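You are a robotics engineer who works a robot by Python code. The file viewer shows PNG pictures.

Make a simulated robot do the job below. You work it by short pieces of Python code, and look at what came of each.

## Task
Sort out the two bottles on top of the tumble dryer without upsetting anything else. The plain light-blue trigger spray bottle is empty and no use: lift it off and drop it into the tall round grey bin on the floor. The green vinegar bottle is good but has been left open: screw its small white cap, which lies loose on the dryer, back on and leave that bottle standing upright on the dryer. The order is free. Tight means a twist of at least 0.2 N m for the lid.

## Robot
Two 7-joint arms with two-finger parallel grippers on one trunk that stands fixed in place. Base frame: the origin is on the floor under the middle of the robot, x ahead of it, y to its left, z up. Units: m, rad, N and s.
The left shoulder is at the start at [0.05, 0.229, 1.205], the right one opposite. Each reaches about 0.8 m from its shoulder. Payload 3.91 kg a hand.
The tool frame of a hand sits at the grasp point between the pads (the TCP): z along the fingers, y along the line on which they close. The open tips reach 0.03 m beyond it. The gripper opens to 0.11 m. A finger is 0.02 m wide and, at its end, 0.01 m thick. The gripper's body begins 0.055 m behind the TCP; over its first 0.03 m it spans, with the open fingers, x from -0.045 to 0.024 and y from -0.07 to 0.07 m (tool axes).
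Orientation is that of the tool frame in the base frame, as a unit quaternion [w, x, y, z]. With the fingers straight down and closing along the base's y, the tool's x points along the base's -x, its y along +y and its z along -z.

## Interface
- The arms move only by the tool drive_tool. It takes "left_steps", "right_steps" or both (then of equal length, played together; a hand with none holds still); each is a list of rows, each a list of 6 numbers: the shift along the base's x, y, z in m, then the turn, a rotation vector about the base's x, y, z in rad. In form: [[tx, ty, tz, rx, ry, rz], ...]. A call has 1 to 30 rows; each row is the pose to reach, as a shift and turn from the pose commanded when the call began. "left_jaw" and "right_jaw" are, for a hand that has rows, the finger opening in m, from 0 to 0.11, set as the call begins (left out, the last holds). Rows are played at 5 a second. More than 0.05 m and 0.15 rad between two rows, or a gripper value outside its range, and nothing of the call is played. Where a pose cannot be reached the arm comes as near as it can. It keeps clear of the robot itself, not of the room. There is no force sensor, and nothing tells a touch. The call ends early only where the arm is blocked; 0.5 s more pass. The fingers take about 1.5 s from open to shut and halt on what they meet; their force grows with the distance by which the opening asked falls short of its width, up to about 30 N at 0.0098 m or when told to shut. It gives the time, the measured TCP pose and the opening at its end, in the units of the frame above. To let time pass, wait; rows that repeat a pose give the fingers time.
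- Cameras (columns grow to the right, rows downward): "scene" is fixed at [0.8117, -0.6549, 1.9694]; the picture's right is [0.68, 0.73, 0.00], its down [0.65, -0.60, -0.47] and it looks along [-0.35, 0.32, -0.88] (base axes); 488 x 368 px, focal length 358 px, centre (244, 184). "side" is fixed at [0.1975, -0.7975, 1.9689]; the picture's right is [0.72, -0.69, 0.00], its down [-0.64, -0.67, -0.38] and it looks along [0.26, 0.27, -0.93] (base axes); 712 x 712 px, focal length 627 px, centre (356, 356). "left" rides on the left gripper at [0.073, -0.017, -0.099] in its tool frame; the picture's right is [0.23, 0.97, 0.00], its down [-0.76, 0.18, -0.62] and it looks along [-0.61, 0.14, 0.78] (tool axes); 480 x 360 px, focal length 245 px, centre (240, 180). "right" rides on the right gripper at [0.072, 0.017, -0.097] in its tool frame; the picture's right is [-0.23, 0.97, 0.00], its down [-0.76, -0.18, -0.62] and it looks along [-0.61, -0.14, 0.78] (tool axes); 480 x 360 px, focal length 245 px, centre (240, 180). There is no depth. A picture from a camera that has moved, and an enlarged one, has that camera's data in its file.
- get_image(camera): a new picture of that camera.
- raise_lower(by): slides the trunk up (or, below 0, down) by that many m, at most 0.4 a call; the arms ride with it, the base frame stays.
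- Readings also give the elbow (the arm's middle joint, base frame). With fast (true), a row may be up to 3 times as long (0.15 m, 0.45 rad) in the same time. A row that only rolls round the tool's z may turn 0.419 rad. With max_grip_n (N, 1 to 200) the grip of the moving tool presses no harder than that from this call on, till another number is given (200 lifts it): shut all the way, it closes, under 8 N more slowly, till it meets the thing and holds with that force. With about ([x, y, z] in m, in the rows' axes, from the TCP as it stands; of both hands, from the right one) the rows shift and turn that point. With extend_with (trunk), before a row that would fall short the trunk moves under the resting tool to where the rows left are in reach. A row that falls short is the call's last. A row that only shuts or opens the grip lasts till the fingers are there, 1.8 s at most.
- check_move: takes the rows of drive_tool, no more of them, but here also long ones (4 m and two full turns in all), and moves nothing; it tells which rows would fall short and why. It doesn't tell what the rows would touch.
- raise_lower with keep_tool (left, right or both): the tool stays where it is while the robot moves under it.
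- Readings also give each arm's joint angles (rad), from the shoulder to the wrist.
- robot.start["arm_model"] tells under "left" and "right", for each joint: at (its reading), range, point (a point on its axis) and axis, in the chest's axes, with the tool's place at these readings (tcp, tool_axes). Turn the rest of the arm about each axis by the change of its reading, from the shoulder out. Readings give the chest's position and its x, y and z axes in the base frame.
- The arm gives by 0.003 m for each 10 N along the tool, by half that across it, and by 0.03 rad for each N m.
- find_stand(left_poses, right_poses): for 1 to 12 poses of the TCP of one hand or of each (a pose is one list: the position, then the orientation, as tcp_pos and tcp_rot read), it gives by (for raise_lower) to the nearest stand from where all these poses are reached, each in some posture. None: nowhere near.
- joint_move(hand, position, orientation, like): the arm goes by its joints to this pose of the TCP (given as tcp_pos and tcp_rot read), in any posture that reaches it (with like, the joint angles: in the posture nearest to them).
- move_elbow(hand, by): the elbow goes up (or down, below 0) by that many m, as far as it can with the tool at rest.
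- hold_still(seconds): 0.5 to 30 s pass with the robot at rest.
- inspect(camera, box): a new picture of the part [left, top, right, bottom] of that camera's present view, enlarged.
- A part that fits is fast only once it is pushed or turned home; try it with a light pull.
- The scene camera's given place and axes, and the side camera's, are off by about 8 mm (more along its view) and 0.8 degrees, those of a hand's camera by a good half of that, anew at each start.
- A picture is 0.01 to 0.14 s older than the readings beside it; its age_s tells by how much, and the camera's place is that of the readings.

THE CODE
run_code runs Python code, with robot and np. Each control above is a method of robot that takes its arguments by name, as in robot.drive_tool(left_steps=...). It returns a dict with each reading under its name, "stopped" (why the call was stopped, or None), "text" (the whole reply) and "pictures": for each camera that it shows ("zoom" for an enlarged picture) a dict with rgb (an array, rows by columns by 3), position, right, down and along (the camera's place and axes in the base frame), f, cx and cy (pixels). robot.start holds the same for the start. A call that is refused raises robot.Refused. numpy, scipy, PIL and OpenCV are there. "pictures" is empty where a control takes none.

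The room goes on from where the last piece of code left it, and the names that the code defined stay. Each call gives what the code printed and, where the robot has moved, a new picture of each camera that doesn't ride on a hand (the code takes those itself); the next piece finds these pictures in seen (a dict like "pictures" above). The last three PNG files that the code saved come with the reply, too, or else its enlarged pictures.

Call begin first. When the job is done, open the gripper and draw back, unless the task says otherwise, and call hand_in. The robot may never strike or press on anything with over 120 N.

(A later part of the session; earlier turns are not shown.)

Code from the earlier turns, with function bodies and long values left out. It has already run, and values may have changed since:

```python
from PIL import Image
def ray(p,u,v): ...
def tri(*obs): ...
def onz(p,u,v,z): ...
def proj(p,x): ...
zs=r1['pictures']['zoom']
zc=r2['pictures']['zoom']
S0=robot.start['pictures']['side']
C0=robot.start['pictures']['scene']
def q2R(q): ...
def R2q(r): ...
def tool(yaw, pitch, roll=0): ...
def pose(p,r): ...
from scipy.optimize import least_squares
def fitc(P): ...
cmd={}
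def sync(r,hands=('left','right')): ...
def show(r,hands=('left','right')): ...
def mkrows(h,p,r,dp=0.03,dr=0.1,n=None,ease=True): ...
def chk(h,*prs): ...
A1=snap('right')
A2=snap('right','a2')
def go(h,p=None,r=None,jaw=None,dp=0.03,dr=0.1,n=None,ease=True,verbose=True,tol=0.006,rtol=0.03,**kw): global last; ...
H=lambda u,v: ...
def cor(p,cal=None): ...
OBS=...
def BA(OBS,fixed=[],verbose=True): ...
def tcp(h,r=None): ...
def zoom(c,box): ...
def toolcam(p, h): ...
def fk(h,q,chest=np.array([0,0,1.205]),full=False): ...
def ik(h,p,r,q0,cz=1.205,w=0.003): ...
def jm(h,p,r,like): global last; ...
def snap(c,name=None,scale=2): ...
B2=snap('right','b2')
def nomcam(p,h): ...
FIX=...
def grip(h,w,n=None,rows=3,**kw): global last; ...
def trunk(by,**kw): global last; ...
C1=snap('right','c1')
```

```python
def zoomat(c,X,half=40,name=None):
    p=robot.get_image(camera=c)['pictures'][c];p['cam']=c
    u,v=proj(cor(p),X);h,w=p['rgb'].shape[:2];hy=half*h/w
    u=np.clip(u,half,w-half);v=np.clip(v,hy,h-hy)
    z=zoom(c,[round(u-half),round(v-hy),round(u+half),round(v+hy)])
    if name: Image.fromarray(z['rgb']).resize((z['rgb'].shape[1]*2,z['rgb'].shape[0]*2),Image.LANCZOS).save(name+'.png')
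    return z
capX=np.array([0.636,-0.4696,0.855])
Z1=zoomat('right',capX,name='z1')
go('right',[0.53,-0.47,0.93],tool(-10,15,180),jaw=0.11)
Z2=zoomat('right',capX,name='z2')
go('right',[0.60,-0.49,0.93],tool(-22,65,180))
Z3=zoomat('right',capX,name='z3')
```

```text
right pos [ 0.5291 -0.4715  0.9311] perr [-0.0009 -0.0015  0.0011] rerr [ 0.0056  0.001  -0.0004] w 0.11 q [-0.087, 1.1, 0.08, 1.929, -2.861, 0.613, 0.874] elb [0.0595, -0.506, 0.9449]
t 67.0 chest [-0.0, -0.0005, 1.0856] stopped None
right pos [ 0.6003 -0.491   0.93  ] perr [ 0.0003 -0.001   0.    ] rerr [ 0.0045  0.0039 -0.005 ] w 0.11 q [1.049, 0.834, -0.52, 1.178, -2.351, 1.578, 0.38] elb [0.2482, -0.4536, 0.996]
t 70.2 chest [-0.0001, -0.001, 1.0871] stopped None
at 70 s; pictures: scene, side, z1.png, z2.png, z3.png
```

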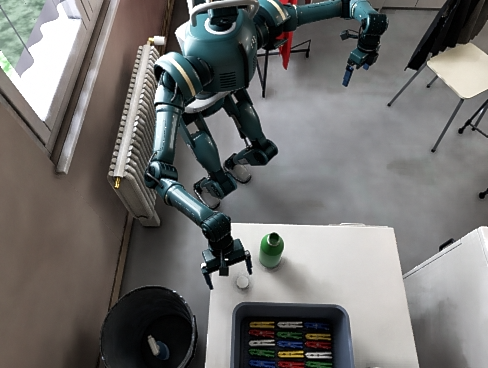

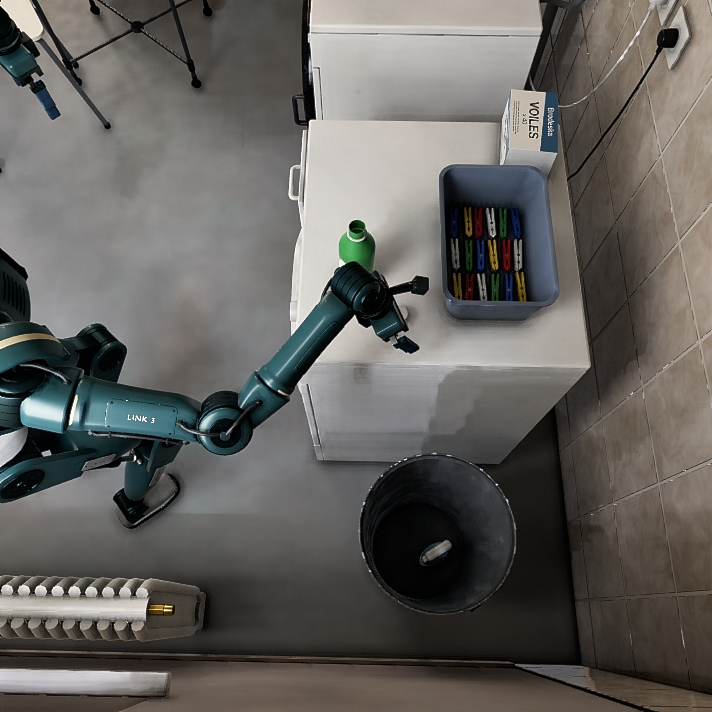

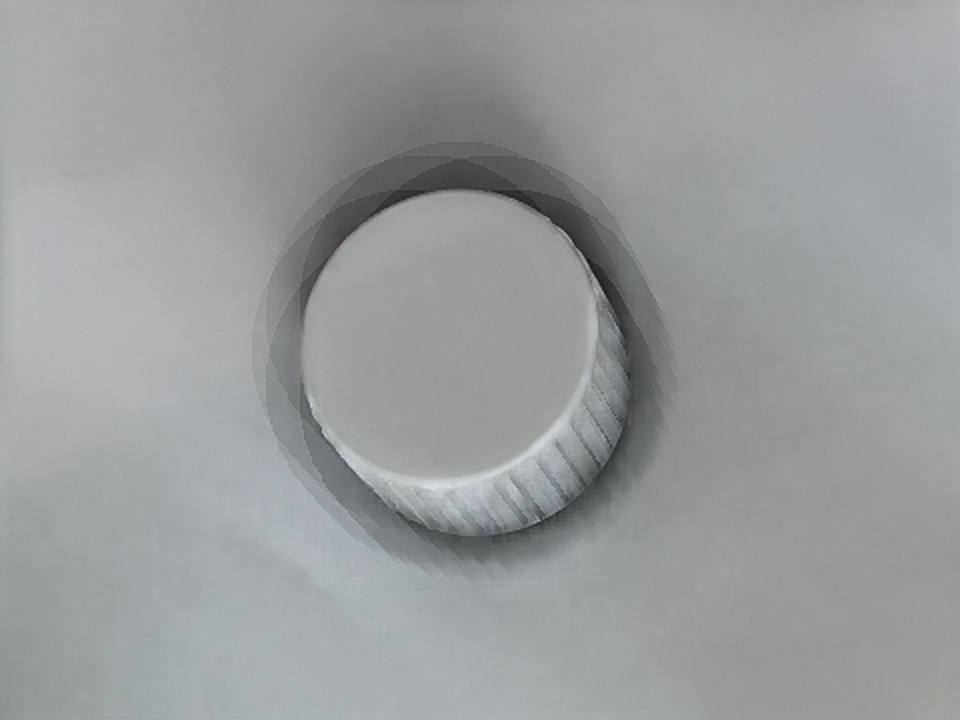

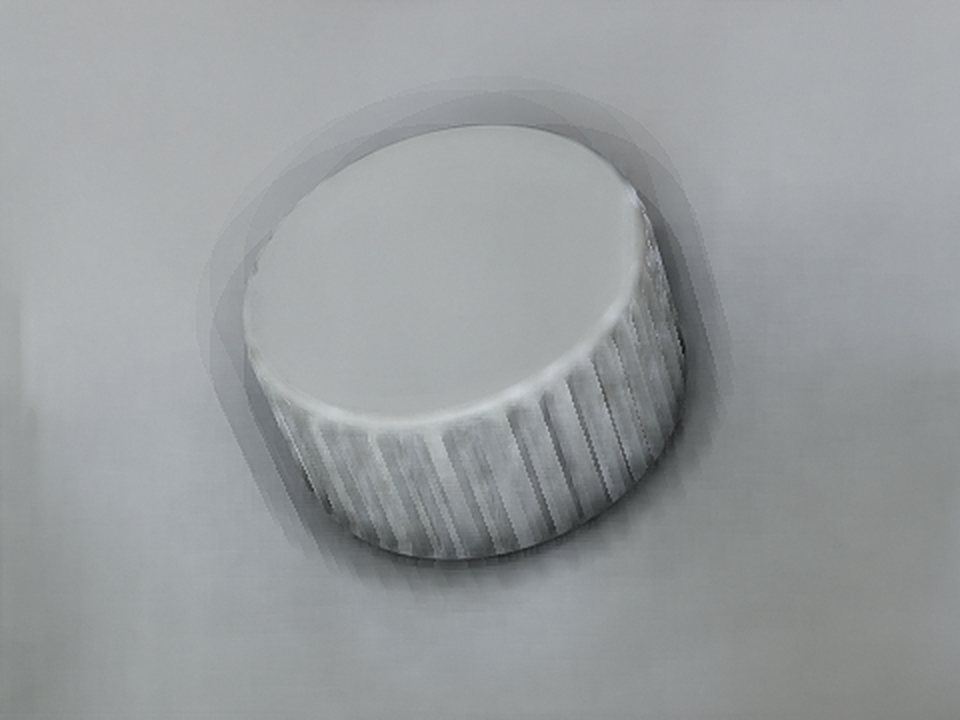

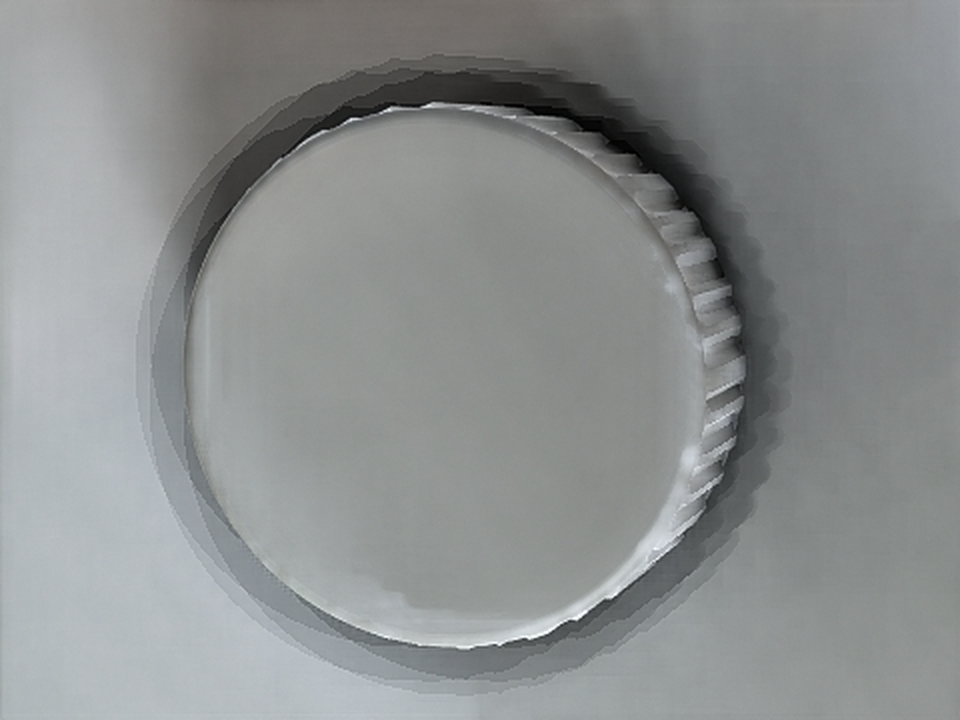

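```python
top={0:[(302,345),(455,189),(598,335),(440,487),(560,232),(345,240),(562,428),(335,445)],
1:[(245,315),(490,125),(642,245),(400,428),(330,178),(600,160),(560,375),(290,395)],
2:[(185,370),(440,109),(704,380),(455,646),(270,172),(625,190),(640,565),(260,565)]}
bot={0:[(630,380),(480,536),(590,485)],1:[(686,370),(450,559),(600,512),(350,533)],2:[(745,375)]}
ZZ=[Z1,Z2,Z3]
def circfit(views,x0):
    def f(x):
        return np.array([np.linalg.norm(onz(cor(p),u,v,x[2])[:2]-x[:2])-x[3] for p,pts in views for u,v in pts])*1000
    s=least_squares(f,x0);return s.x,np.round(s.fun,1)
x,e=circfit([(ZZ[i],[H(*a) for a in top[i]]) for i in range(3)],[.636,-.47,.86,.017]);print(x,e)
for i in range(3): print(i,fitc([onz(cor(ZZ[i]),*H(*a),x[2]) for a in top[i]]))
for i in range(3):
    c,r=fitc([onz(cor(ZZ[i]),*H(*a),x[2]) for a in top[i]])
    for zb_ in (0.838,0.842,0.846): print(i,zb_,[round(1000*(np.linalg.norm(onz(cor(ZZ[i]),*H(*a),zb_)[:2]-c)),1) for a in bot[i]])
```

```text
[ 0.635  -0.4689  0.8675  0.0175] [-0.1 -0.4  0.1  0.5 -0.4 -0.2  0.5  0.6 -0.1  0.3 -0.3 -0.2  0.3 -0.3
 -0.1 -0.5 -0.2  0.4  0.1 -0.4  0.1  0.5 -0.  -0. ]
0 (array([ 0.6346, -0.4686]), np.float64(0.017572944500761366))
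1 (array([ 0.6352, -0.4689]), np.float64(0.017424973177263325))
2 (array([ 0.6352, -0.4692]), np.float64(0.0175903893362871))
0 0.838 [np.float64(15.8), np.float64(14.0), np.float64(12.6)]
0 0.842 [np.float64(16.2), np.float64(15.0), np.float64(14.2)]
0 0.846 [np.float64(16.8), np.float64(16.2), np.float64(15.8)]
1 0.838 [np.float64(20.2), np.float64(9.2), np.float64(7.7), np.float64(16.8)]
1 0.842 [np.float64(18.5), np.float64(11.1), np.float64(10.3), np.float64(16.1)]
1 0.846 [np.float64(17.6), np.float64(13.8), np.float64(13.5), np.float64(16.3)]
2 0.838 [np.float64(16.0)]
2 0.842 [np.float64(16.5)]
2 0.846 [np.float64(17.1)]
at 70 s; pictures: none, as the robot has not moved
```

```python
for i in range(3):
    c,r=fitc([onz(cor(ZZ[i]),*H(*a),x[2]) for a in top[i]])
    OBS['cap'].append((ZZ[i],*proj(cor(ZZ[i]),np.r_[c,x[2]])))
OBS['mouth'].append((C1,*H(46,212)))
OBS['corner']=OBS['corner'][:5]
P=BA(OBS,FIX)
x,e=circfit([(ZZ[i],[H(*a) for a in top[i]]) for i in range(3)],[.636,-.47,.86,.017]);print(x,e)
Rc=tool(-22,72,180);az=Rc.apply([0,0,1])
def capgrasp(c,ztip,r):
    az=r.apply([0,0,1]);tip=np.r_[c[:2],ztip+0.005]+az*0.005/(-az[2]);return tip-0.03*az
Gc=capgrasp(x,0.858,Rc);print(Gc)
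chk('right',(Gc+[0,0,0.03],Rc),(Gc,Rc),(Gc+[0,0,0.03],Rc))
```

```text
{'right': array([-0.0017, -0.0007, -0.0111,  0.0011, -0.0091,  0.0021]), 'left': array([-0., -0.,  0.,  0.,  0.,  0.]), 'scene': array([ 0.0057, -0.0028, -0.0013,  0.0007,  0.014 ,  0.0042]), 'side': array([ 0.0012,  0.0021,  0.0042,  0.0004,  0.0029, -0.0031])}
mouth [ 0.6347 -0.3518  1.0361] [[0.9, 1.3], [-0.4, -0.3], [-0.5, -0.1], [0.1, 0.1], [0.0, 0.1], [0.0, -0.4], [-0.9, -0.6], [0.3, -0.2]]
cap [ 0.6351 -0.4686  0.8667] [[0.1, -0.7], [-0.8, 0.4], [1.7, 1.4], [0.1, -0.1], [-0.1, 0.1], [-1.2, -0.5], [0.1, -0.3], [0.0, 0.6], [-0.2, 0.2]]
corner [ 0.4266 -0.3989  0.8448] [[2.0, -1.1], [0.3, -3.8], [0.1, 1.6], [4.9, -4.1], [-0.8, 1.1]]
cornerfar [0.8488 0.0265 0.8395] [[-0.5, 1.1], [-0.6, 0.9], [0.1, -0.6], [-5.1, 8.2], [-1.1, 0.1], [0.8, 0.3]]
cornerback [ 0.8291 -0.7977  0.8405] [[2.9, -0.4], [-0.6, 0.9]]
nozzle [ 0.648  -0.1966  1.0758] [[0.9, -0.8], [-0.5, -1.3], [1.5, 0.6], [1.7, -2.6], [2.9, 2.9], [0.9, 0.8]]
trig [ 0.653  -0.1958  1.022 ] [[0.3, 0.2], [0.5, 0.1], [-0.5, 0.1], [0.2, 0.3], [-1.2, -0.8]]
hback [ 0.7259 -0.1798  1.088 ] [[-0.6, -1.3], [-0.3, 0.5], [1.1, -0.5], [-0.8, 0.3], [-4.0, -0.5], [0.2, 0.4]]
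fix None [[-1.3, -7.3], [2.7, -1.4], [-3.7, -5.6], [-3.8, -0.8]]
[ 0.6349 -0.4687  0.8674  0.0176] [-0.1 -0.4 -0.   0.4 -0.5 -0.2  0.4  0.6 -0.2  0.3 -0.3 -0.2  0.2 -0.3
 -0.1 -0.5 -0.1  0.4  0.2 -0.3  0.1  0.5 -0.   0. ]
[ 0.6278 -0.4659  0.8865]
every row is in reach
at 70 s; pictures: scene, side
```

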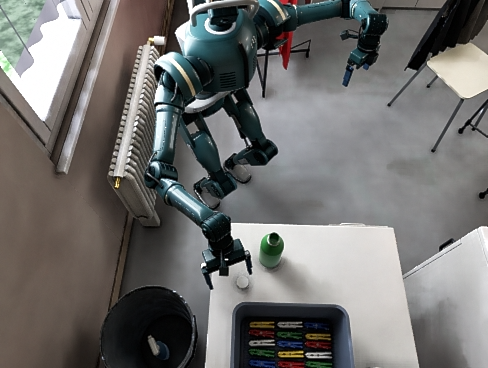

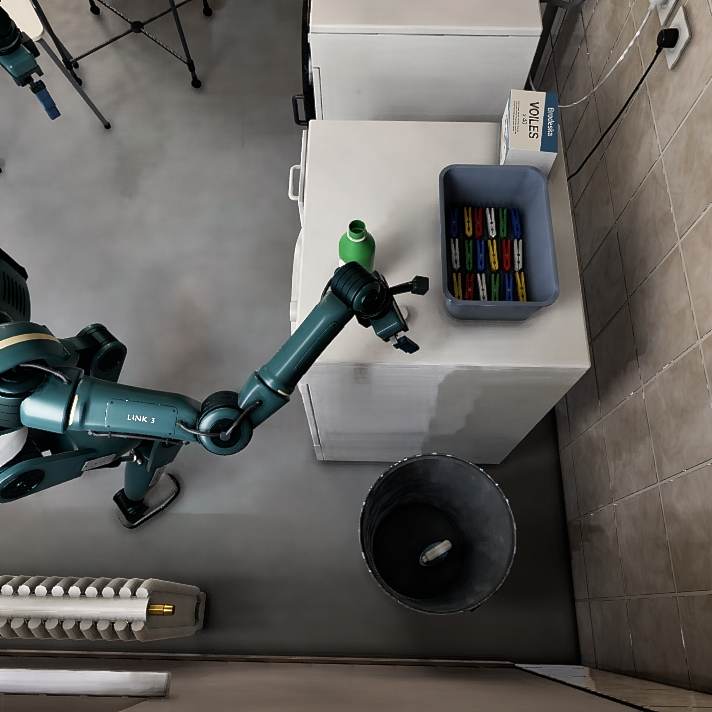

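```python
Rb=tool(-10,25,180);azb=Rb.apply([0,0,1])
Bt=np.array([0.635,-0.352,0.93]);Bn=np.array([0.592,-0.309,0.93])
chk('right',([0.52,-0.47,0.99],tool(-20,45,180)),(Bt-0.12*azb,Rb),(Bt,Rb),(Bn+[0,0,0.01],Rb),(Bn-0.1*azb,Rb))
go('right',[0.52,-0.47,0.99],tool(-20,45,180))
go('right',Bt-0.12*azb,Rb)
G1=snap('right','g1')
G1z=zoomat('right',[0.635,-0.352,1.03],name='g1z')
```

```text
every row is in reach
right pos [ 0.5203 -0.4707  0.9911] perr [ 0.0003 -0.0007  0.0011] rerr [-0.0006  0.0037 -0.0104] w 0.11 q [0.637, 1.196, -0.291, 1.855, -2.295, 1.412, 0.693] elb [0.1358, -0.5129, 0.9999]
t 71.9 chest [-0.0001, -0.0011, 1.0871] stopped None
right pos [ 0.5289 -0.3348  0.9812] perr [ 0.001  -0.0017  0.0005] rerr [ 0.0085 -0.0005 -0.0029] w 0.11 q [0.52, 1.014, -0.403, 2.176, -2.78, 1.265, 0.923] elb [0.1525, -0.4865, 0.9471]
t 73.7 chest [-0.0, -0.001, 1.0871] stopped None
at 74 s; pictures: scene, side, g1.png, g1z.png
```

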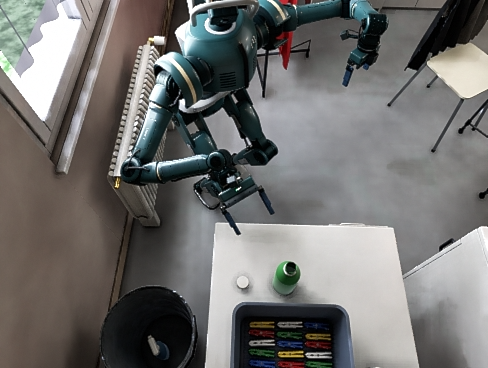

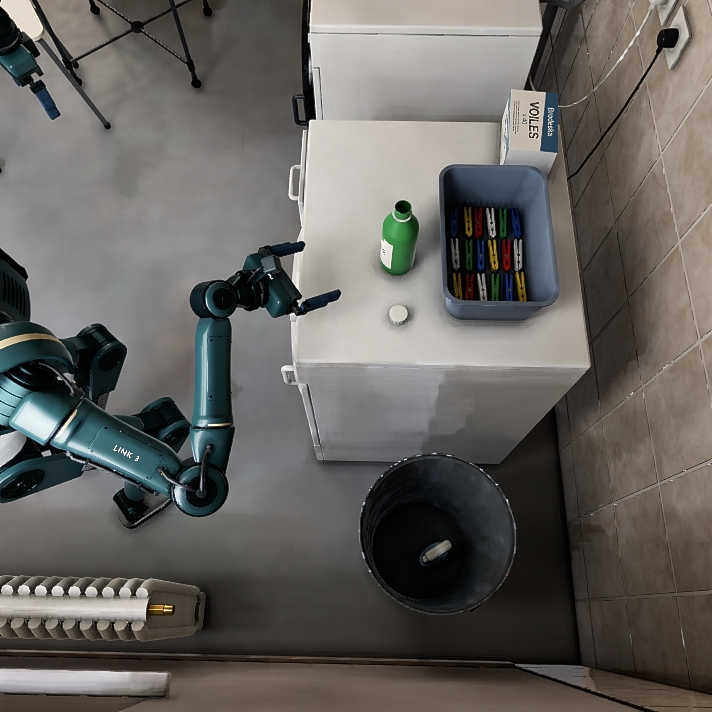

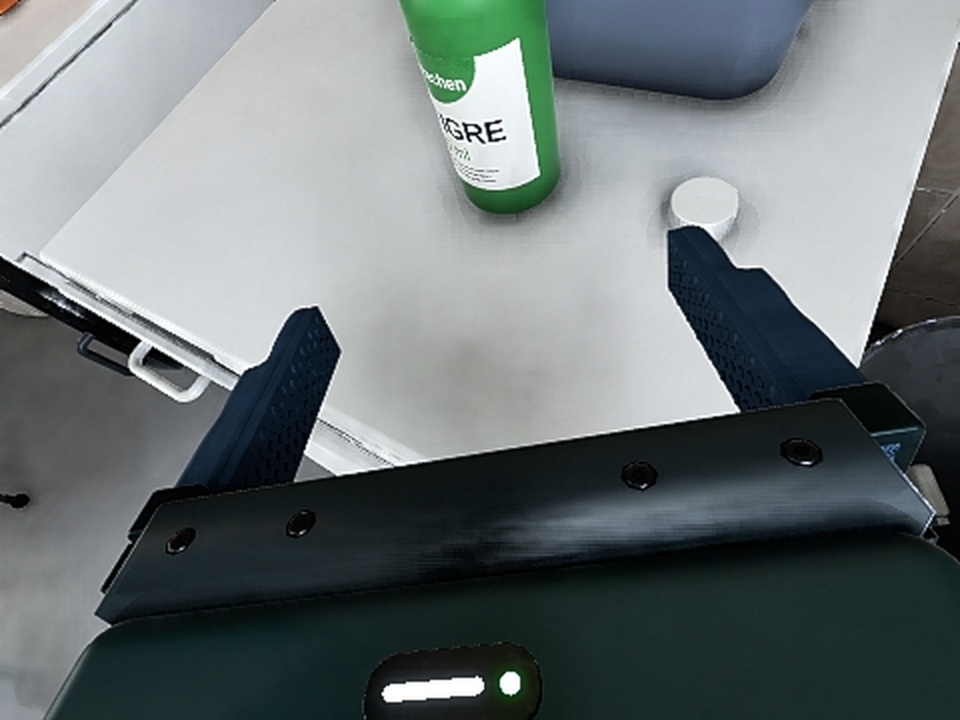

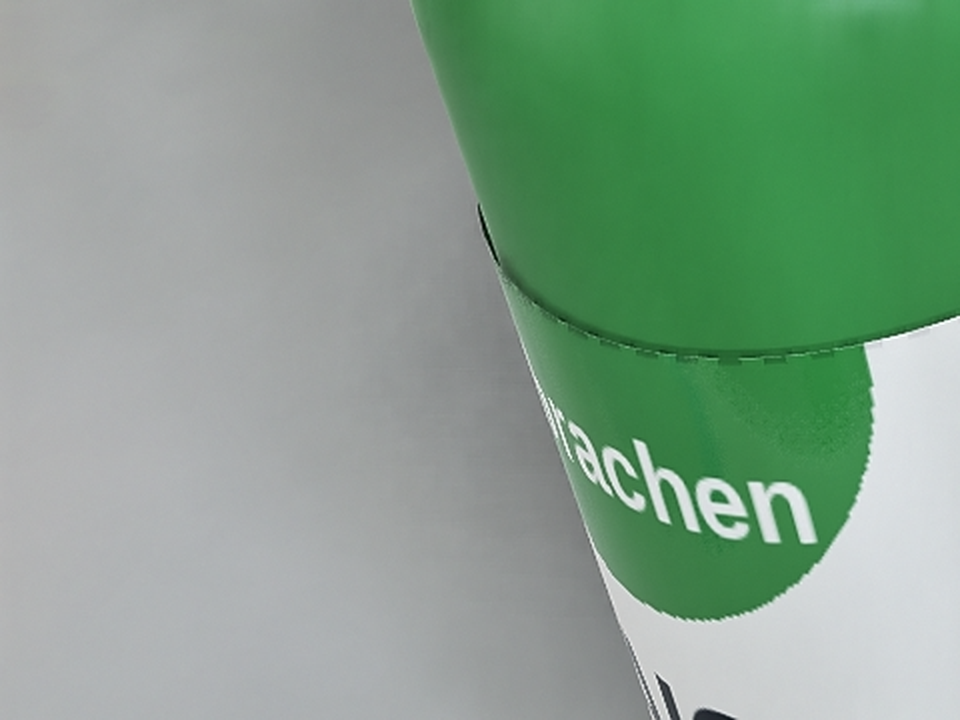

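```python
zs2=zoom('side',[340,170,480,340]);zc2=zoom('scene',[220,240,340,330])
Image.fromarray(zs2['rgb']).save('zs2.png');Image.fromarray(zc2['rgb']).resize((976,736),Image.LANCZOS).save('zc2.png')
print('mouth',tri((cor(S0),402,208),(cor(C0),290,269)))
print('base',fitc([onz(cor(G1),*H(*a),0.853) for a in [(466,192),(505,214),(540,203),(560,172)]]))
print('cap',onz(cor(G1),*H(704,200),0.867))
d=np.abs(seen['side']['rgb'].astype(int)-S0['rgb'].astype(int)).max(2)
Image.fromarray(np.clip(d*3,0,255).astype(np.uint8)).save('diff.png')
```

```text
mouth (array([ 0.7227, -0.3789,  1.0306]), [0.0028936087501800064, 0.002893608750179926])
base (array([ 0.7227, -0.379 ]), np.float64(0.0327897757268684))
cap [ 0.6371 -0.4691  0.867 ]
at 74 s; pictures: zs2.png, zc2.png, diff.png
```

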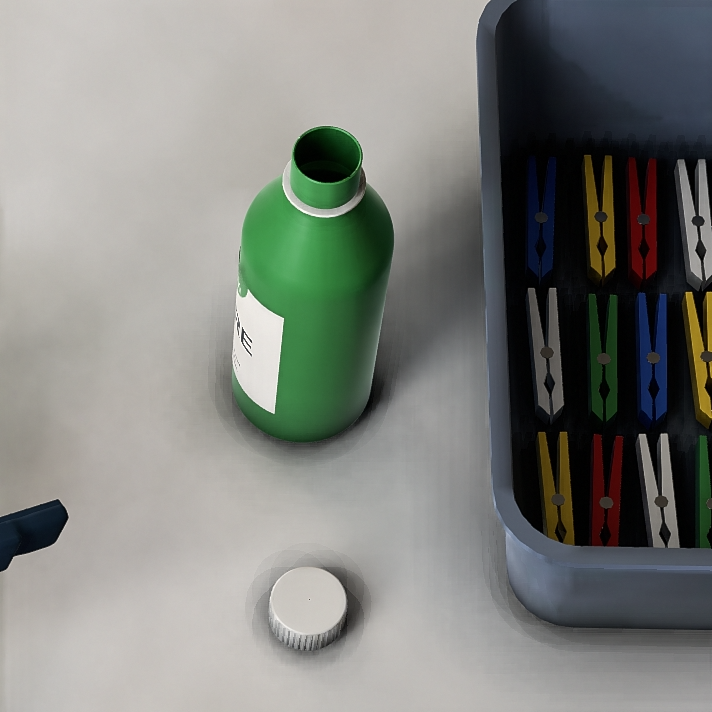

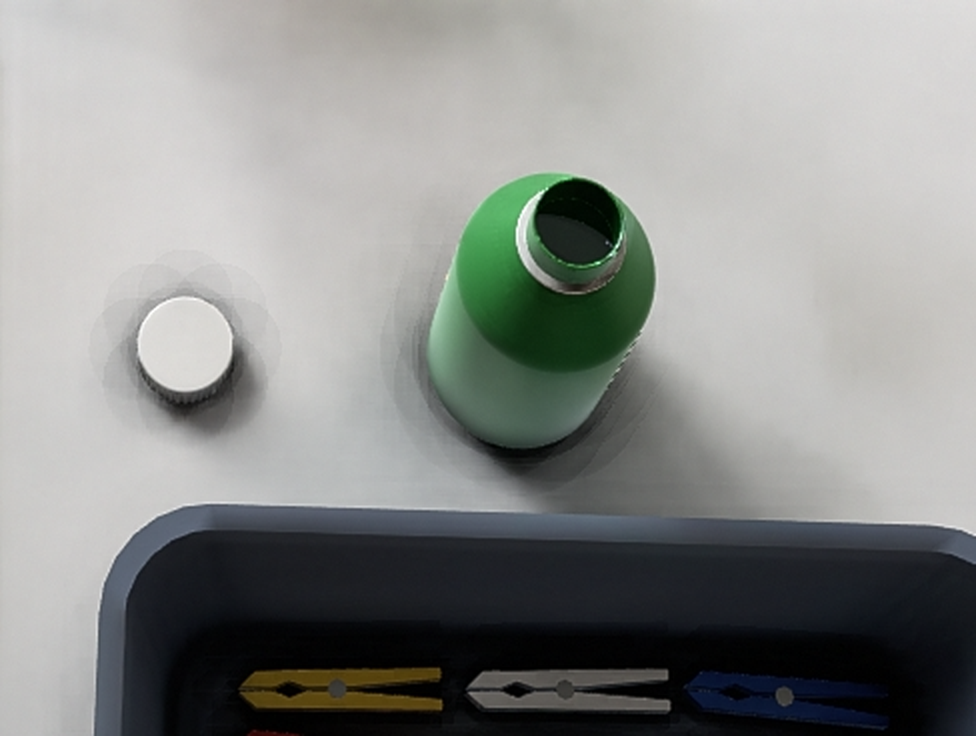

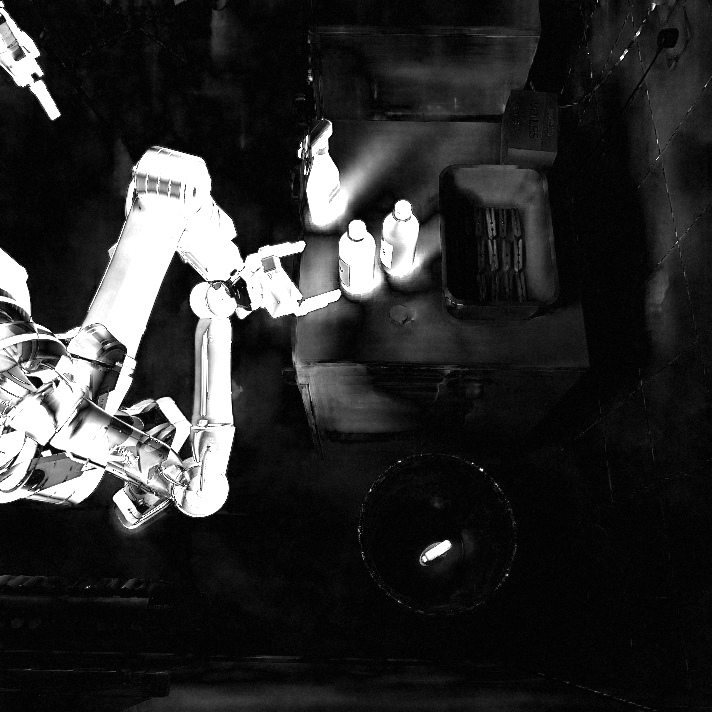

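```python
nrm=np.array([0.7097,-0.7045,0])
Bt=np.array([0.7227,-0.379,0.925])
for z_ in (0.93,0.95,0.97): print(z_,(onz(cor(zs2),483,250,z_)-Bt)@nrm,(onz(cor(zc2),300,257,z_)-Bt)@nrm)
print('basket base',(onz(cor(G1),*H(600,85),0.851)-Bt)@nrm)
Rb=tool(-20,22,180);azb=Rb.apply([0,0,1])
chk('right',(Bt-0.10*azb,Rb),(Bt,Rb),(Bn+[0,0,0.01],Rb),(Bn-0.1*azb,Rb))
go('right',Bt-0.10*azb,Rb,dp=0.02)
G2=snap('right','g2')
```

```text
0.93 0.07970283461251855 0.07124214057284935
0.95 0.07667778689447385 0.07477911616363576
0.97 0.07365273917642919 0.07831609175442225
basket base 0.0991083236066553
every row is in reach
right pos [ 0.6359 -0.3477  0.9618] perr [ 0.0003 -0.0004 -0.0007] rerr [ 0.0074  0.0022 -0.0028] w 0.11 q [1.302, 0.972, -1.384, 1.721, -2.866, 1.117, 1.393] elb [0.2345, -0.473, 1.0449]
t 76.1 chest [-0.0006, 0.0003, 1.0901] stopped None
at 76 s; pictures: scene, side, g2.png
```

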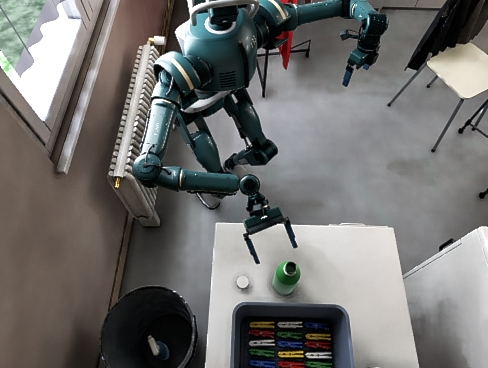

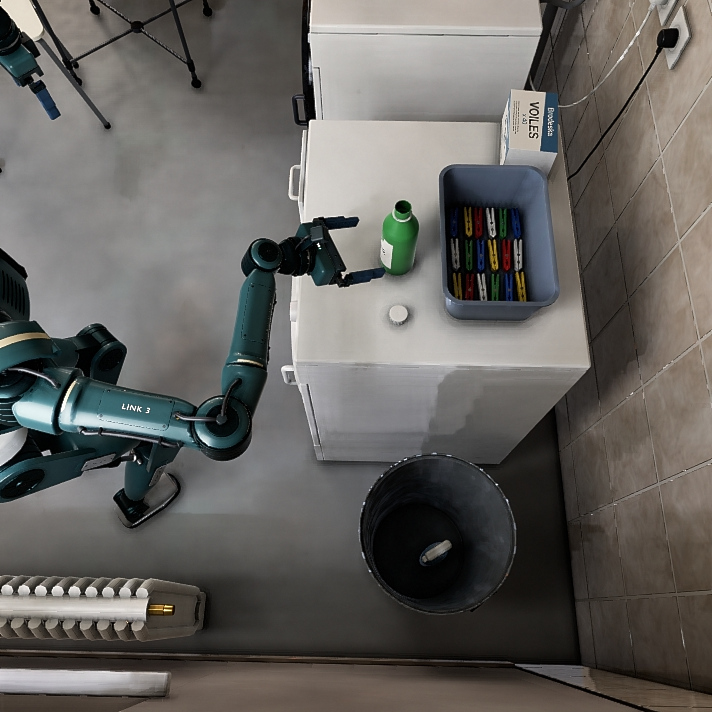

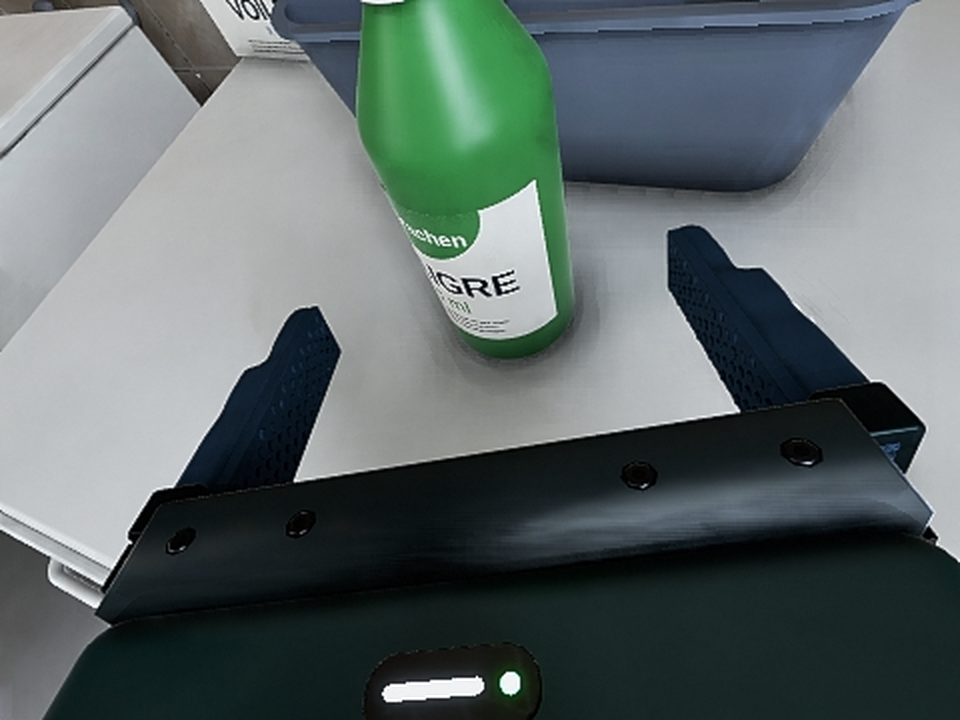

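```python
def sil_axis(views,x0):
    # vertical cylinder from silhouette points
    def f(x):
        out=[]
        for p,pts in views:
            for u,v in pts:
                o,d=ray(cor(p),u,v);n=np.array([-d[1],d[0]]);n/=np.linalg.norm(n)
                out.append(abs((x[:2]-o[:2])@n)-x[2])
        return np.array(out)*1000
    s=least_squares(f,x0);return s.x,np.round(s.fun,1)
print(fitc([onz(cor(G2),*H(*a),0.853) for a in [(462,335),(505,360),(550,345),(574,305)]]))
print(sil_axis([(G2,[H(375,170),H(420,260),H(559,130),H(569,240)]),(G1,[H(412,40),H(445,135),H(549,30),H(556,120)]),(zs2,[(237,300),(233,360),(390,290),(379,360)])],[.72,-.38,.033]))
go('right',Bt-0.003*azb,Rb,dp=0.015)
G3=snap('right','g3')
```

```text
(array([ 0.7225, -0.3776]), np.float64(0.032681511065026946))
(array([ 0.7245, -0.3786,  0.0344]), array([ 0.5,  0.8, -0.5, -0.9, -1.1, -1.2,  0.9, -0.2,  0.7,  0.4,  0. ,
        0.5]))
right pos [ 0.7202 -0.3794  0.9264] perr [ 0.0001 -0.0014  0.0003] rerr [0.0084 0.0048 0.    ] w 0.11 q [1.349, 0.777, -1.482, 1.234, -2.841, 0.824, 1.363] elb [0.2805, -0.433, 1.0349]
t 78.4 chest [0.0009, 0.0002, 1.085] stopped None
at 78 s; pictures: scene, side, g3.png
```

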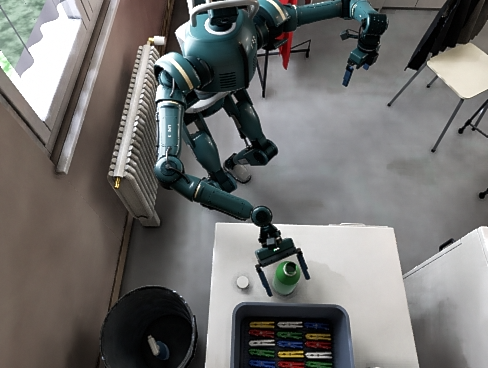

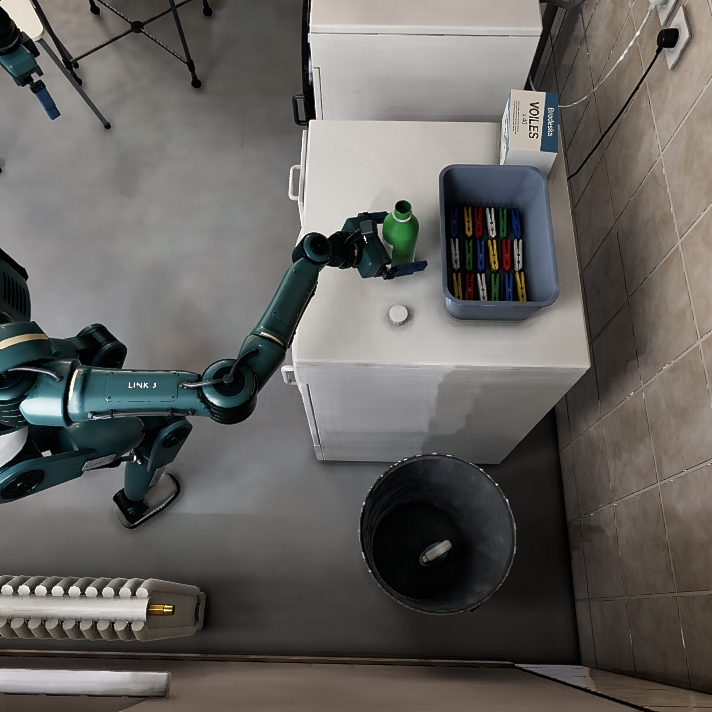

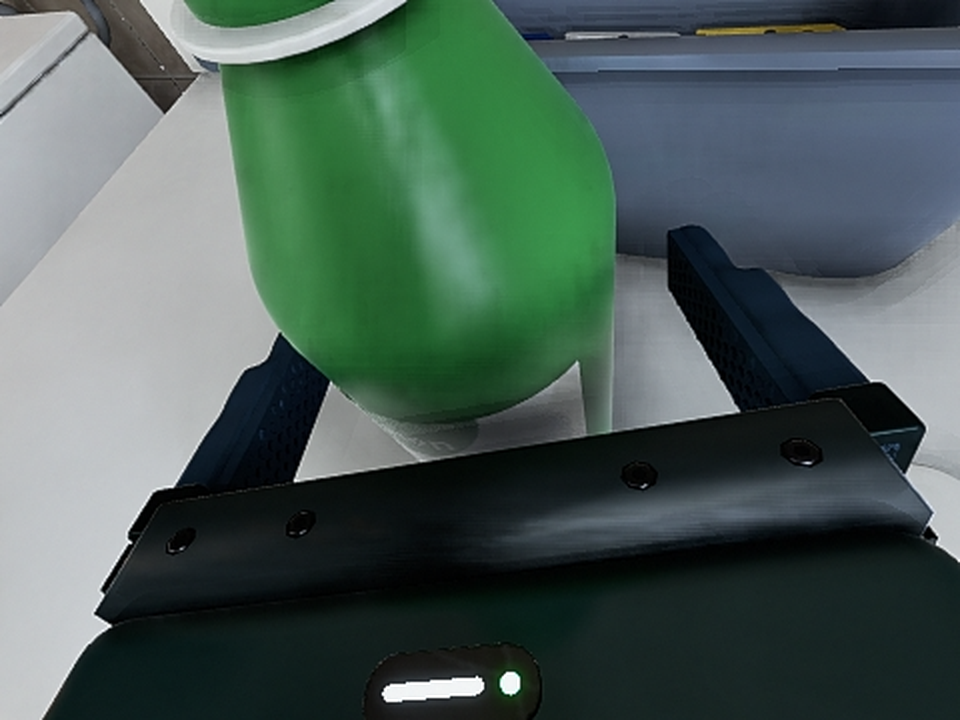

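```python
grip('right',0.0,7,rows=8)
grip('right',0.0,25,rows=3)
Pg=cmd['right'][0].copy()
go('right',Pg+[0,0,0.015],dp=0.005)
G4=snap('right','g4')
E0=np.array([0.4266,-0.3989,0.851])
for p,pts in [(C1,[(0,372),(190,437)]),(G1,[(42,256),(240,367),(400,462)]),(G2,[(0,503),(112,572)]),(B2,[(316,129),(440,270)]),(A1,[(386,13),(660,200)]),(A2,[(262,8),(600,165)])]:
    print([round(float((onz(cor(p),*H(*a),0.851)-E0)@nrm),4) for a in pts])
print([round(float((onz(cor(zs),*a,0.851)-E0)@nrm),4) for a in [(175,80),(160,370),(140,700)]],[round(float((onz(cor(zc),*a,0.851)-E0)@nrm),4) for a in [(50,113),(280,118),(480,123)]])
for d in (0.05,0.055,0.06):
    b=np.array([0.553,-0.272,0])+nrm*d
    print(d,b,robot.find_stand(left_poses=[pose(b+[0,0,0.93],tool(-45,10,180))],right_poses=[pose(b+[0,0,1.05],tool(0,90))])['text'])
```

```text
right pos [ 0.7216 -0.3787  0.9269] perr [ 0.0015 -0.0007  0.0008] rerr [0.0022 0.0014 0.0012] w 0.0671 q [1.347, 0.777, -1.48, 1.237, -2.852, 0.824, 1.368] elb [0.2789, -0.4345, 1.0347]
t 83.2 chest [0.0009, 0.0003, 1.085] stopped None
right pos [ 0.7217 -0.3786  0.9269] perr [ 0.0016 -0.0006  0.0008] rerr [ 0.0022 -0.0014 -0.0033] w 0.0668 q [1.347, 0.777, -1.48, 1.236, -2.852, 0.826, 1.367] elb [0.2809, -0.4344, 1.0343]
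t 84.1 chest [0.0009, 0.0002, 1.085] stopped None
right pos [ 0.7209 -0.3782  0.9411] perr [ 0.0008 -0.0002 -0.    ] rerr [ 0.0027  0.0013 -0.0032] w 0.0668 q [1.37, 0.784, -1.471, 1.25, -2.819, 0.841, 1.332] elb [0.2793, -0.4325, 1.0395]
t 85.4 chest [0.0013, 0.0, 1.085] stopped None
[0.0017, -0.0009]
[0.0023, -0.0008, -0.0048]
[0.004, -0.0004]
[-0.0001, -0.008]
[0.0007, -0.0015]
[0.0012, -0.0077]
[0.0005, 0.0017, 0.0009] [0.0012, 0.0003, 0.0005]
0.05 [ 0.5885 -0.3072  0.    ] by: None
0.055 [ 0.592  -0.3107  0.    ] by: None
0.06 [ 0.5956 -0.3143  0.    ] by: None
at 85 s; pictures: scene, side, g4.png
```

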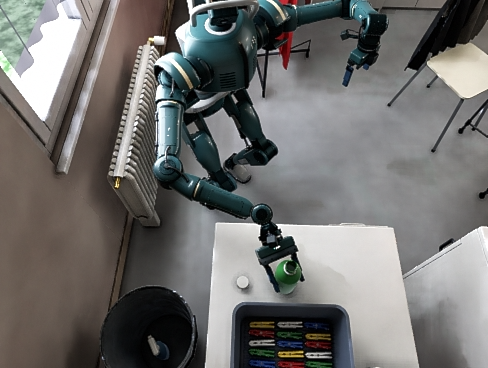

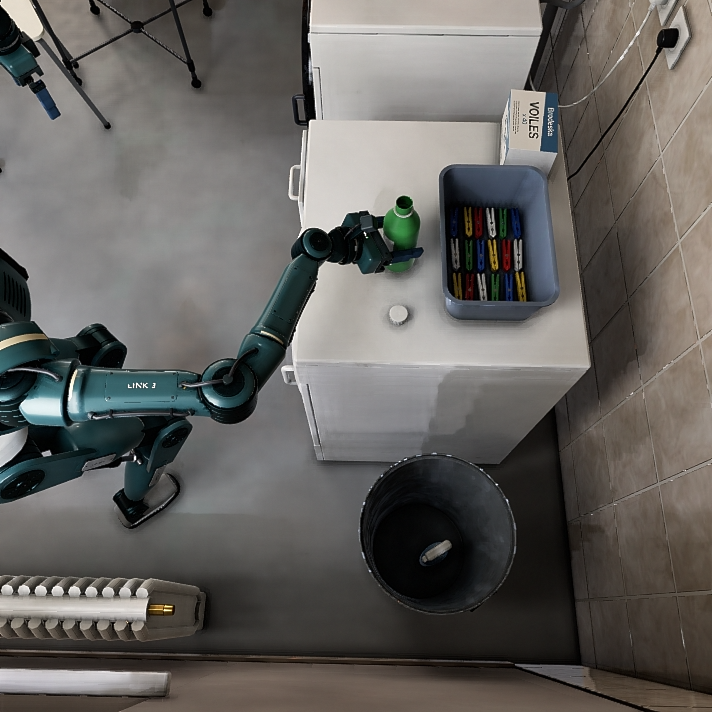

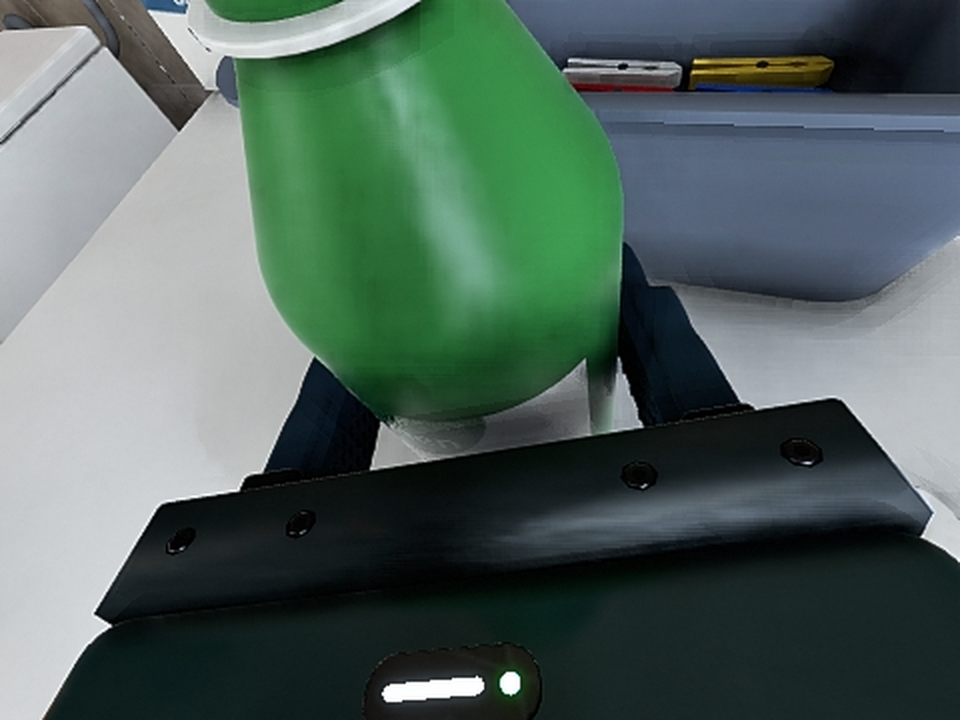

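```python
b=np.array([0.588,-0.307,0])
for cz in (1.03,1.06,1.085):
    for yaw,pit in ((-45,10),(-45,5),(-50,10)):
        r=tool(yaw,pit,180);p=b+[0,0,0.935]-0.008*r.apply([0,0,1])
        for q0 in ([1.2,-0.3,-0.8,0.8,-2,0.4,0],[1.2,-0.3,-0.8,0.8,1,-0.4,0]):
            q,e,el=ik('left',p,r,np.array(q0,float),cz);print(cz,yaw,pit,q.round(2),round(e,4),el)
    for z_ in (1.045,1.075):
        q,e,el=ik('right',b+[0,0,z_],tool(0,90,180),np.array([1.5,0.5,-0.8,0.8,-2,1.8,0.3]),cz);print('  right',cz,z_,q.round(2),round(e,4),el)
r=tool(-45,10,180);p=b+[0,0,0.935]-0.008*r.apply([0,0,1])
print(robot.find_stand(left_poses=[pose(p,r)],right_poses=[pose(b+[0,0,1.045],tool(0,90,180))])['text'])
print(robot.find_stand(left_poses=[pose(p,r)])['text'],robot.find_stand(right_poses=[pose(b+[0,0,1.075],tool(0,90,180))])['text'])
```

```text
1.03 -45 10 [ 1.58 -0.37 -1.8   0.86 -2.83  0.42  1.51] 0.0132 [0.3318 0.0983 1.0284]
1.03 -45 10 [ 1.67 -0.37 -2.12  0.87  2.83  0.36  2.43] 0.0364 [0.3322 0.1006 1.0489]
1.03 -45 5 [ 1.13 -0.37 -1.04  0.87 -2.83  0.37  0.5 ] 0.032 [0.3102 0.1004 0.9193]
1.03 -45 5 [ 1.31 -0.35 -1.52  0.85  2.83  0.41  1.63] 0.0167 [0.325  0.1033 0.9588]
1.03 -50 10 [ 1.26 -0.34 -1.28  0.88 -2.83  0.39  0.8 ] 0.0003 [0.3245 0.1087 0.9485]
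1.03 -50 10 [ 1.73 -0.37 -2.16  0.89  2.83  0.3   2.49] 0.0171 [0.3311 0.1009 1.0633]
  right 1.03 1.045 [ 2.1   0.48 -2.02  0.76 -1.11  1.78  0.23] 0.0 [ 0.2996 -0.3554  1.165 ]
  right 1.03 1.075 [ 2.13  0.41 -2.06  0.63 -1.08  1.84  0.16] 0.0001 [ 0.3022 -0.3365  1.1761]
1.06 -45 10 [ 1.42 -0.37 -1.62  0.8  -2.83  0.39  1.23] 0.0227 [0.3285 0.0979 1.0179]
1.06 -45 10 [ 1.47 -0.37 -1.9   0.8   2.83  0.38  2.08] 0.0283 [0.3298 0.0988 1.0245]
1.06 -45 5 [ 1.03 -0.37 -0.98  0.87 -2.83  0.31  0.36] 0.0351 [0.2982 0.101  0.9239]
1.06 -45 5 [ 1.27 -0.35 -1.52  0.83  2.83  0.41  1.6 ] 0.005 [0.3213 0.1028 0.9767]
1.06 -50 10 [ 1.13 -0.37 -1.13  0.84 -2.83  0.36  0.55] 0.0039 [0.3085 0.0997 0.9461]
1.06 -50 10 [ 1.61 -0.37 -2.09  0.85  2.83  0.31  2.34] 0.0119 [0.3327 0.1003 1.0619]
  right 1.06 1.045 [ 2.05  0.53 -1.98  0.86 -1.16  1.72  0.28] 0.0 [ 0.2989 -0.3699  1.1812]
  right 1.06 1.075 [ 2.1   0.48 -2.02  0.76 -1.11  1.78  0.23] 0.0 [ 0.2996 -0.3554  1.195 ]
1.085 -45 10 [ 1.16 -0.37 -1.21  0.79 -2.83  0.35  0.66] 0.0283 [0.3109 0.0991 0.9775]
1.085 -45 10 [ 1.28 -0.37 -1.62  0.77  2.83  0.37  1.7 ] 0.019 [0.3193 0.0979 1.0025]
1.085 -45 5 [ 0.96 -0.37 -0.95  0.86 -2.83  0.26  0.29] 0.0366 [0.2889 0.1013 0.9329]
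1.085 -45 5 [ 1.22 -0.36 -1.52  0.8   2.77  0.39  1.62] 0.0002 [0.3157 0.0998 0.9889]
1.085 -50 10 [ 1.09 -0.37 -1.13  0.81 -2.83  0.31  0.52] 0.0075 [0.3037 0.0996 0.9608]
1.085 -50 10 [ 1.51 -0.37 -2.    0.81  2.83  0.31  2.19] 0.0066 [0.3311 0.0995 1.0582]
  right 1.085 1.045 [ 2.01  0.57 -1.95  0.92 -1.2   1.69  0.31] 0.0 [ 0.2992 -0.3796  1.1933]
  right 1.085 1.075 [ 2.06  0.52 -1.99  0.85 -1.15  1.73  0.27] 0.0 [ 0.2989 -0.3678  1.2086]
by: 0.0
by: 0.0 by: 0.1
at 85 s; pictures: scene, side
```

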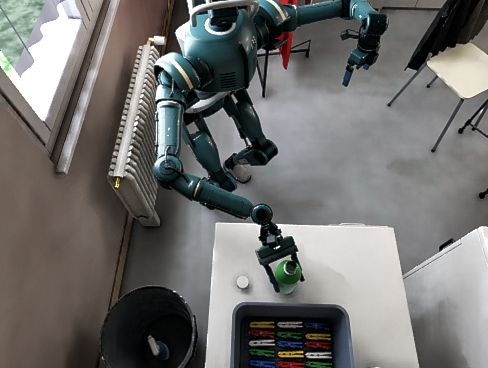

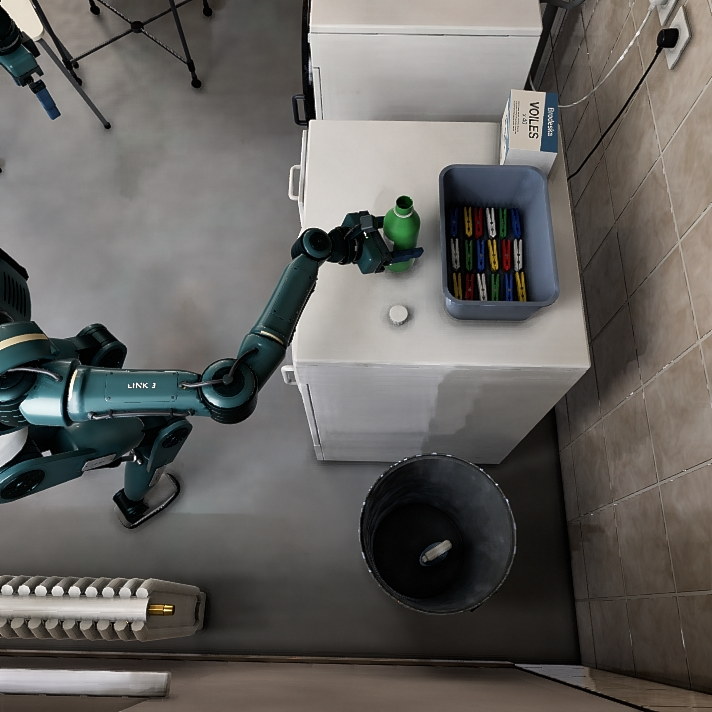

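```python
alo=np.array([0.7045,0.7097,0])
for s_ in (0,0.02,0.04):
  b=np.array([0.588,-0.307,0])+alo*s_
  for cz in (1.085,):
    for yaw,pit in ((-45,8),(-50,8),(-55,8)):
        r=tool(yaw,pit,180);p=b+[0,0,0.945]-0.008*r.apply([0,0,1])
        q,e,el=ik('left',p,r,np.array([1.2,-0.3,-1.2,0.8,0.2,-0.4,-2.0]),cz);print(b,cz,yaw,pit,q.round(2),round(e,4),el)
    for z_ in (1.045,1.075):
        q,e,el=ik('right',b+[0,0,z_],tool(0,90,180),np.array([1.5,0.5,-0.8,0.8,-2,1.8,0.3]),cz);print('  right',cz,z_,q.round(2),round(e,4),el)
```

```text
[ 0.588 -0.307  0.   ] 1.085 -45 8 [ 1.29 -0.36 -1.56  0.83 -0.14 -0.41 -1.66] 0.0001 [0.3225 0.1023 1.0062]
[ 0.588 -0.307  0.   ] 1.085 -50 8 [ 1.3  -0.33 -1.56  0.82 -0.11 -0.29 -1.69] 0.0001 [0.326  0.1092 1.0077]
[ 0.588 -0.307  0.   ] 1.085 -55 8 [ 1.31 -0.32 -1.57  0.79 -0.06 -0.16 -1.73] 0.0001 [0.3286 0.1132 1.0109]
  right 1.085 1.045 [ 2.01  0.57 -1.95  0.92 -1.2   1.69  0.31] 0.0 [ 0.2992 -0.3796  1.1933]
  right 1.085 1.075 [ 2.06  0.52 -1.99  0.85 -1.15  1.73  0.27] 0.0 [ 0.2989 -0.3678  1.2086]
[ 0.6021 -0.2928  0.    ] 1.085 -45 8 [ 1.3  -0.32 -1.55  0.83 -0.13 -0.37 -1.66] 0.0001 [0.3269 0.1116 1.0072]
[ 0.6021 -0.2928  0.    ] 1.085 -50 8 [ 1.3  -0.3  -1.55  0.81 -0.1  -0.25 -1.69] 0.0001 [0.3299 0.1177 1.009 ]
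[ 0.6021 -0.2928  0.    ] 1.085 -55 8 [ 1.32 -0.29 -1.57  0.77 -0.05 -0.12 -1.73] 0.0001 [0.3321 0.1208 1.0129]
  right 1.085 1.045 [ 1.98  0.49 -1.94  0.82 -1.19  1.69  0.28] 0.0 [ 0.312  -0.3583  1.1907]
  right 1.085 1.075 [ 2.03  0.44 -1.98  0.73 -1.15  1.75  0.24] 0.0 [ 0.3121 -0.3449  1.2049]
[ 0.6162 -0.2786  0.    ] 1.085 -45 8 [ 1.3  -0.29 -1.55  0.82 -0.13 -0.33 -1.66] 0.0001 [0.3306 0.12   1.0083]
[ 0.6162 -0.2786  0.    ] 1.085 -50 8 [ 1.31 -0.28 -1.55  0.79 -0.09 -0.21 -1.7 ] 0.0001 [0.3332 0.1253 1.0105]
[ 0.6162 -0.2786  0.    ] 1.085 -55 8 [ 1.33 -0.27 -1.58  0.75 -0.05 -0.07 -1.71] 0.0001 [0.3351 0.1274 1.0152]
  right 1.085 1.045 [ 1.95  0.4  -1.93  0.69 -1.19  1.71  0.25] 0.0 [ 0.3245 -0.3333  1.1862]
  right 1.085 1.075 [ 1.99  0.35 -1.97  0.58 -1.16  1.77  0.19] 0.0 [ 0.3255 -0.3171  1.1984]
at 85 s; pictures: none, as the robot has not moved
```

```python
Bn=np.array([0.592,-0.303,0.])
Pn=Pg+np.r_[Bn[:2]-[0.7235,-0.3785],0]
chk('right',(Pn+[0,0,0.015],Rb),(Pn,Rb),(Pn-0.1*azb,Rb))
go('right',Pn+[0,0,0.015],dp=0.012)
go('right',Pn+[0,0,-0.0005],dp=0.004)
z=zoom('scene',[220,190,340,290]);Image.fromarray(z['rgb']).resize((976,736),Image.LANCZOS).save('z.png')
G5=snap('right','g5')
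```

```text
every row is in reach
right pos [ 0.5892 -0.303   0.9421] perr [ 0.0006 -0.0005  0.001 ] rerr [ 0.0025  0.0002 -0.0035] w 0.0668 q [1.669, 0.941, -1.953, 1.923, -2.88, 1.241, 1.777] elb [0.2483, -0.4694, 1.1046]
t 89.5 chest [0.0011, -0.0003, 1.0918] stopped None
right pos [ 0.5893 -0.3036  0.9271] perr [ 0.0007 -0.0011  0.0015] rerr [ 0.0033  0.0012 -0.0005] w 0.0668 q [1.866, 0.85, -2.26, 1.911, -2.859, 1.192, 1.979] elb [0.2612, -0.4507, 1.1406]
t 90.9 chest [0.0021, 0.0013, 1.0898] stopped None
at 91 s; pictures: scene, side, z.png, g5.png
```

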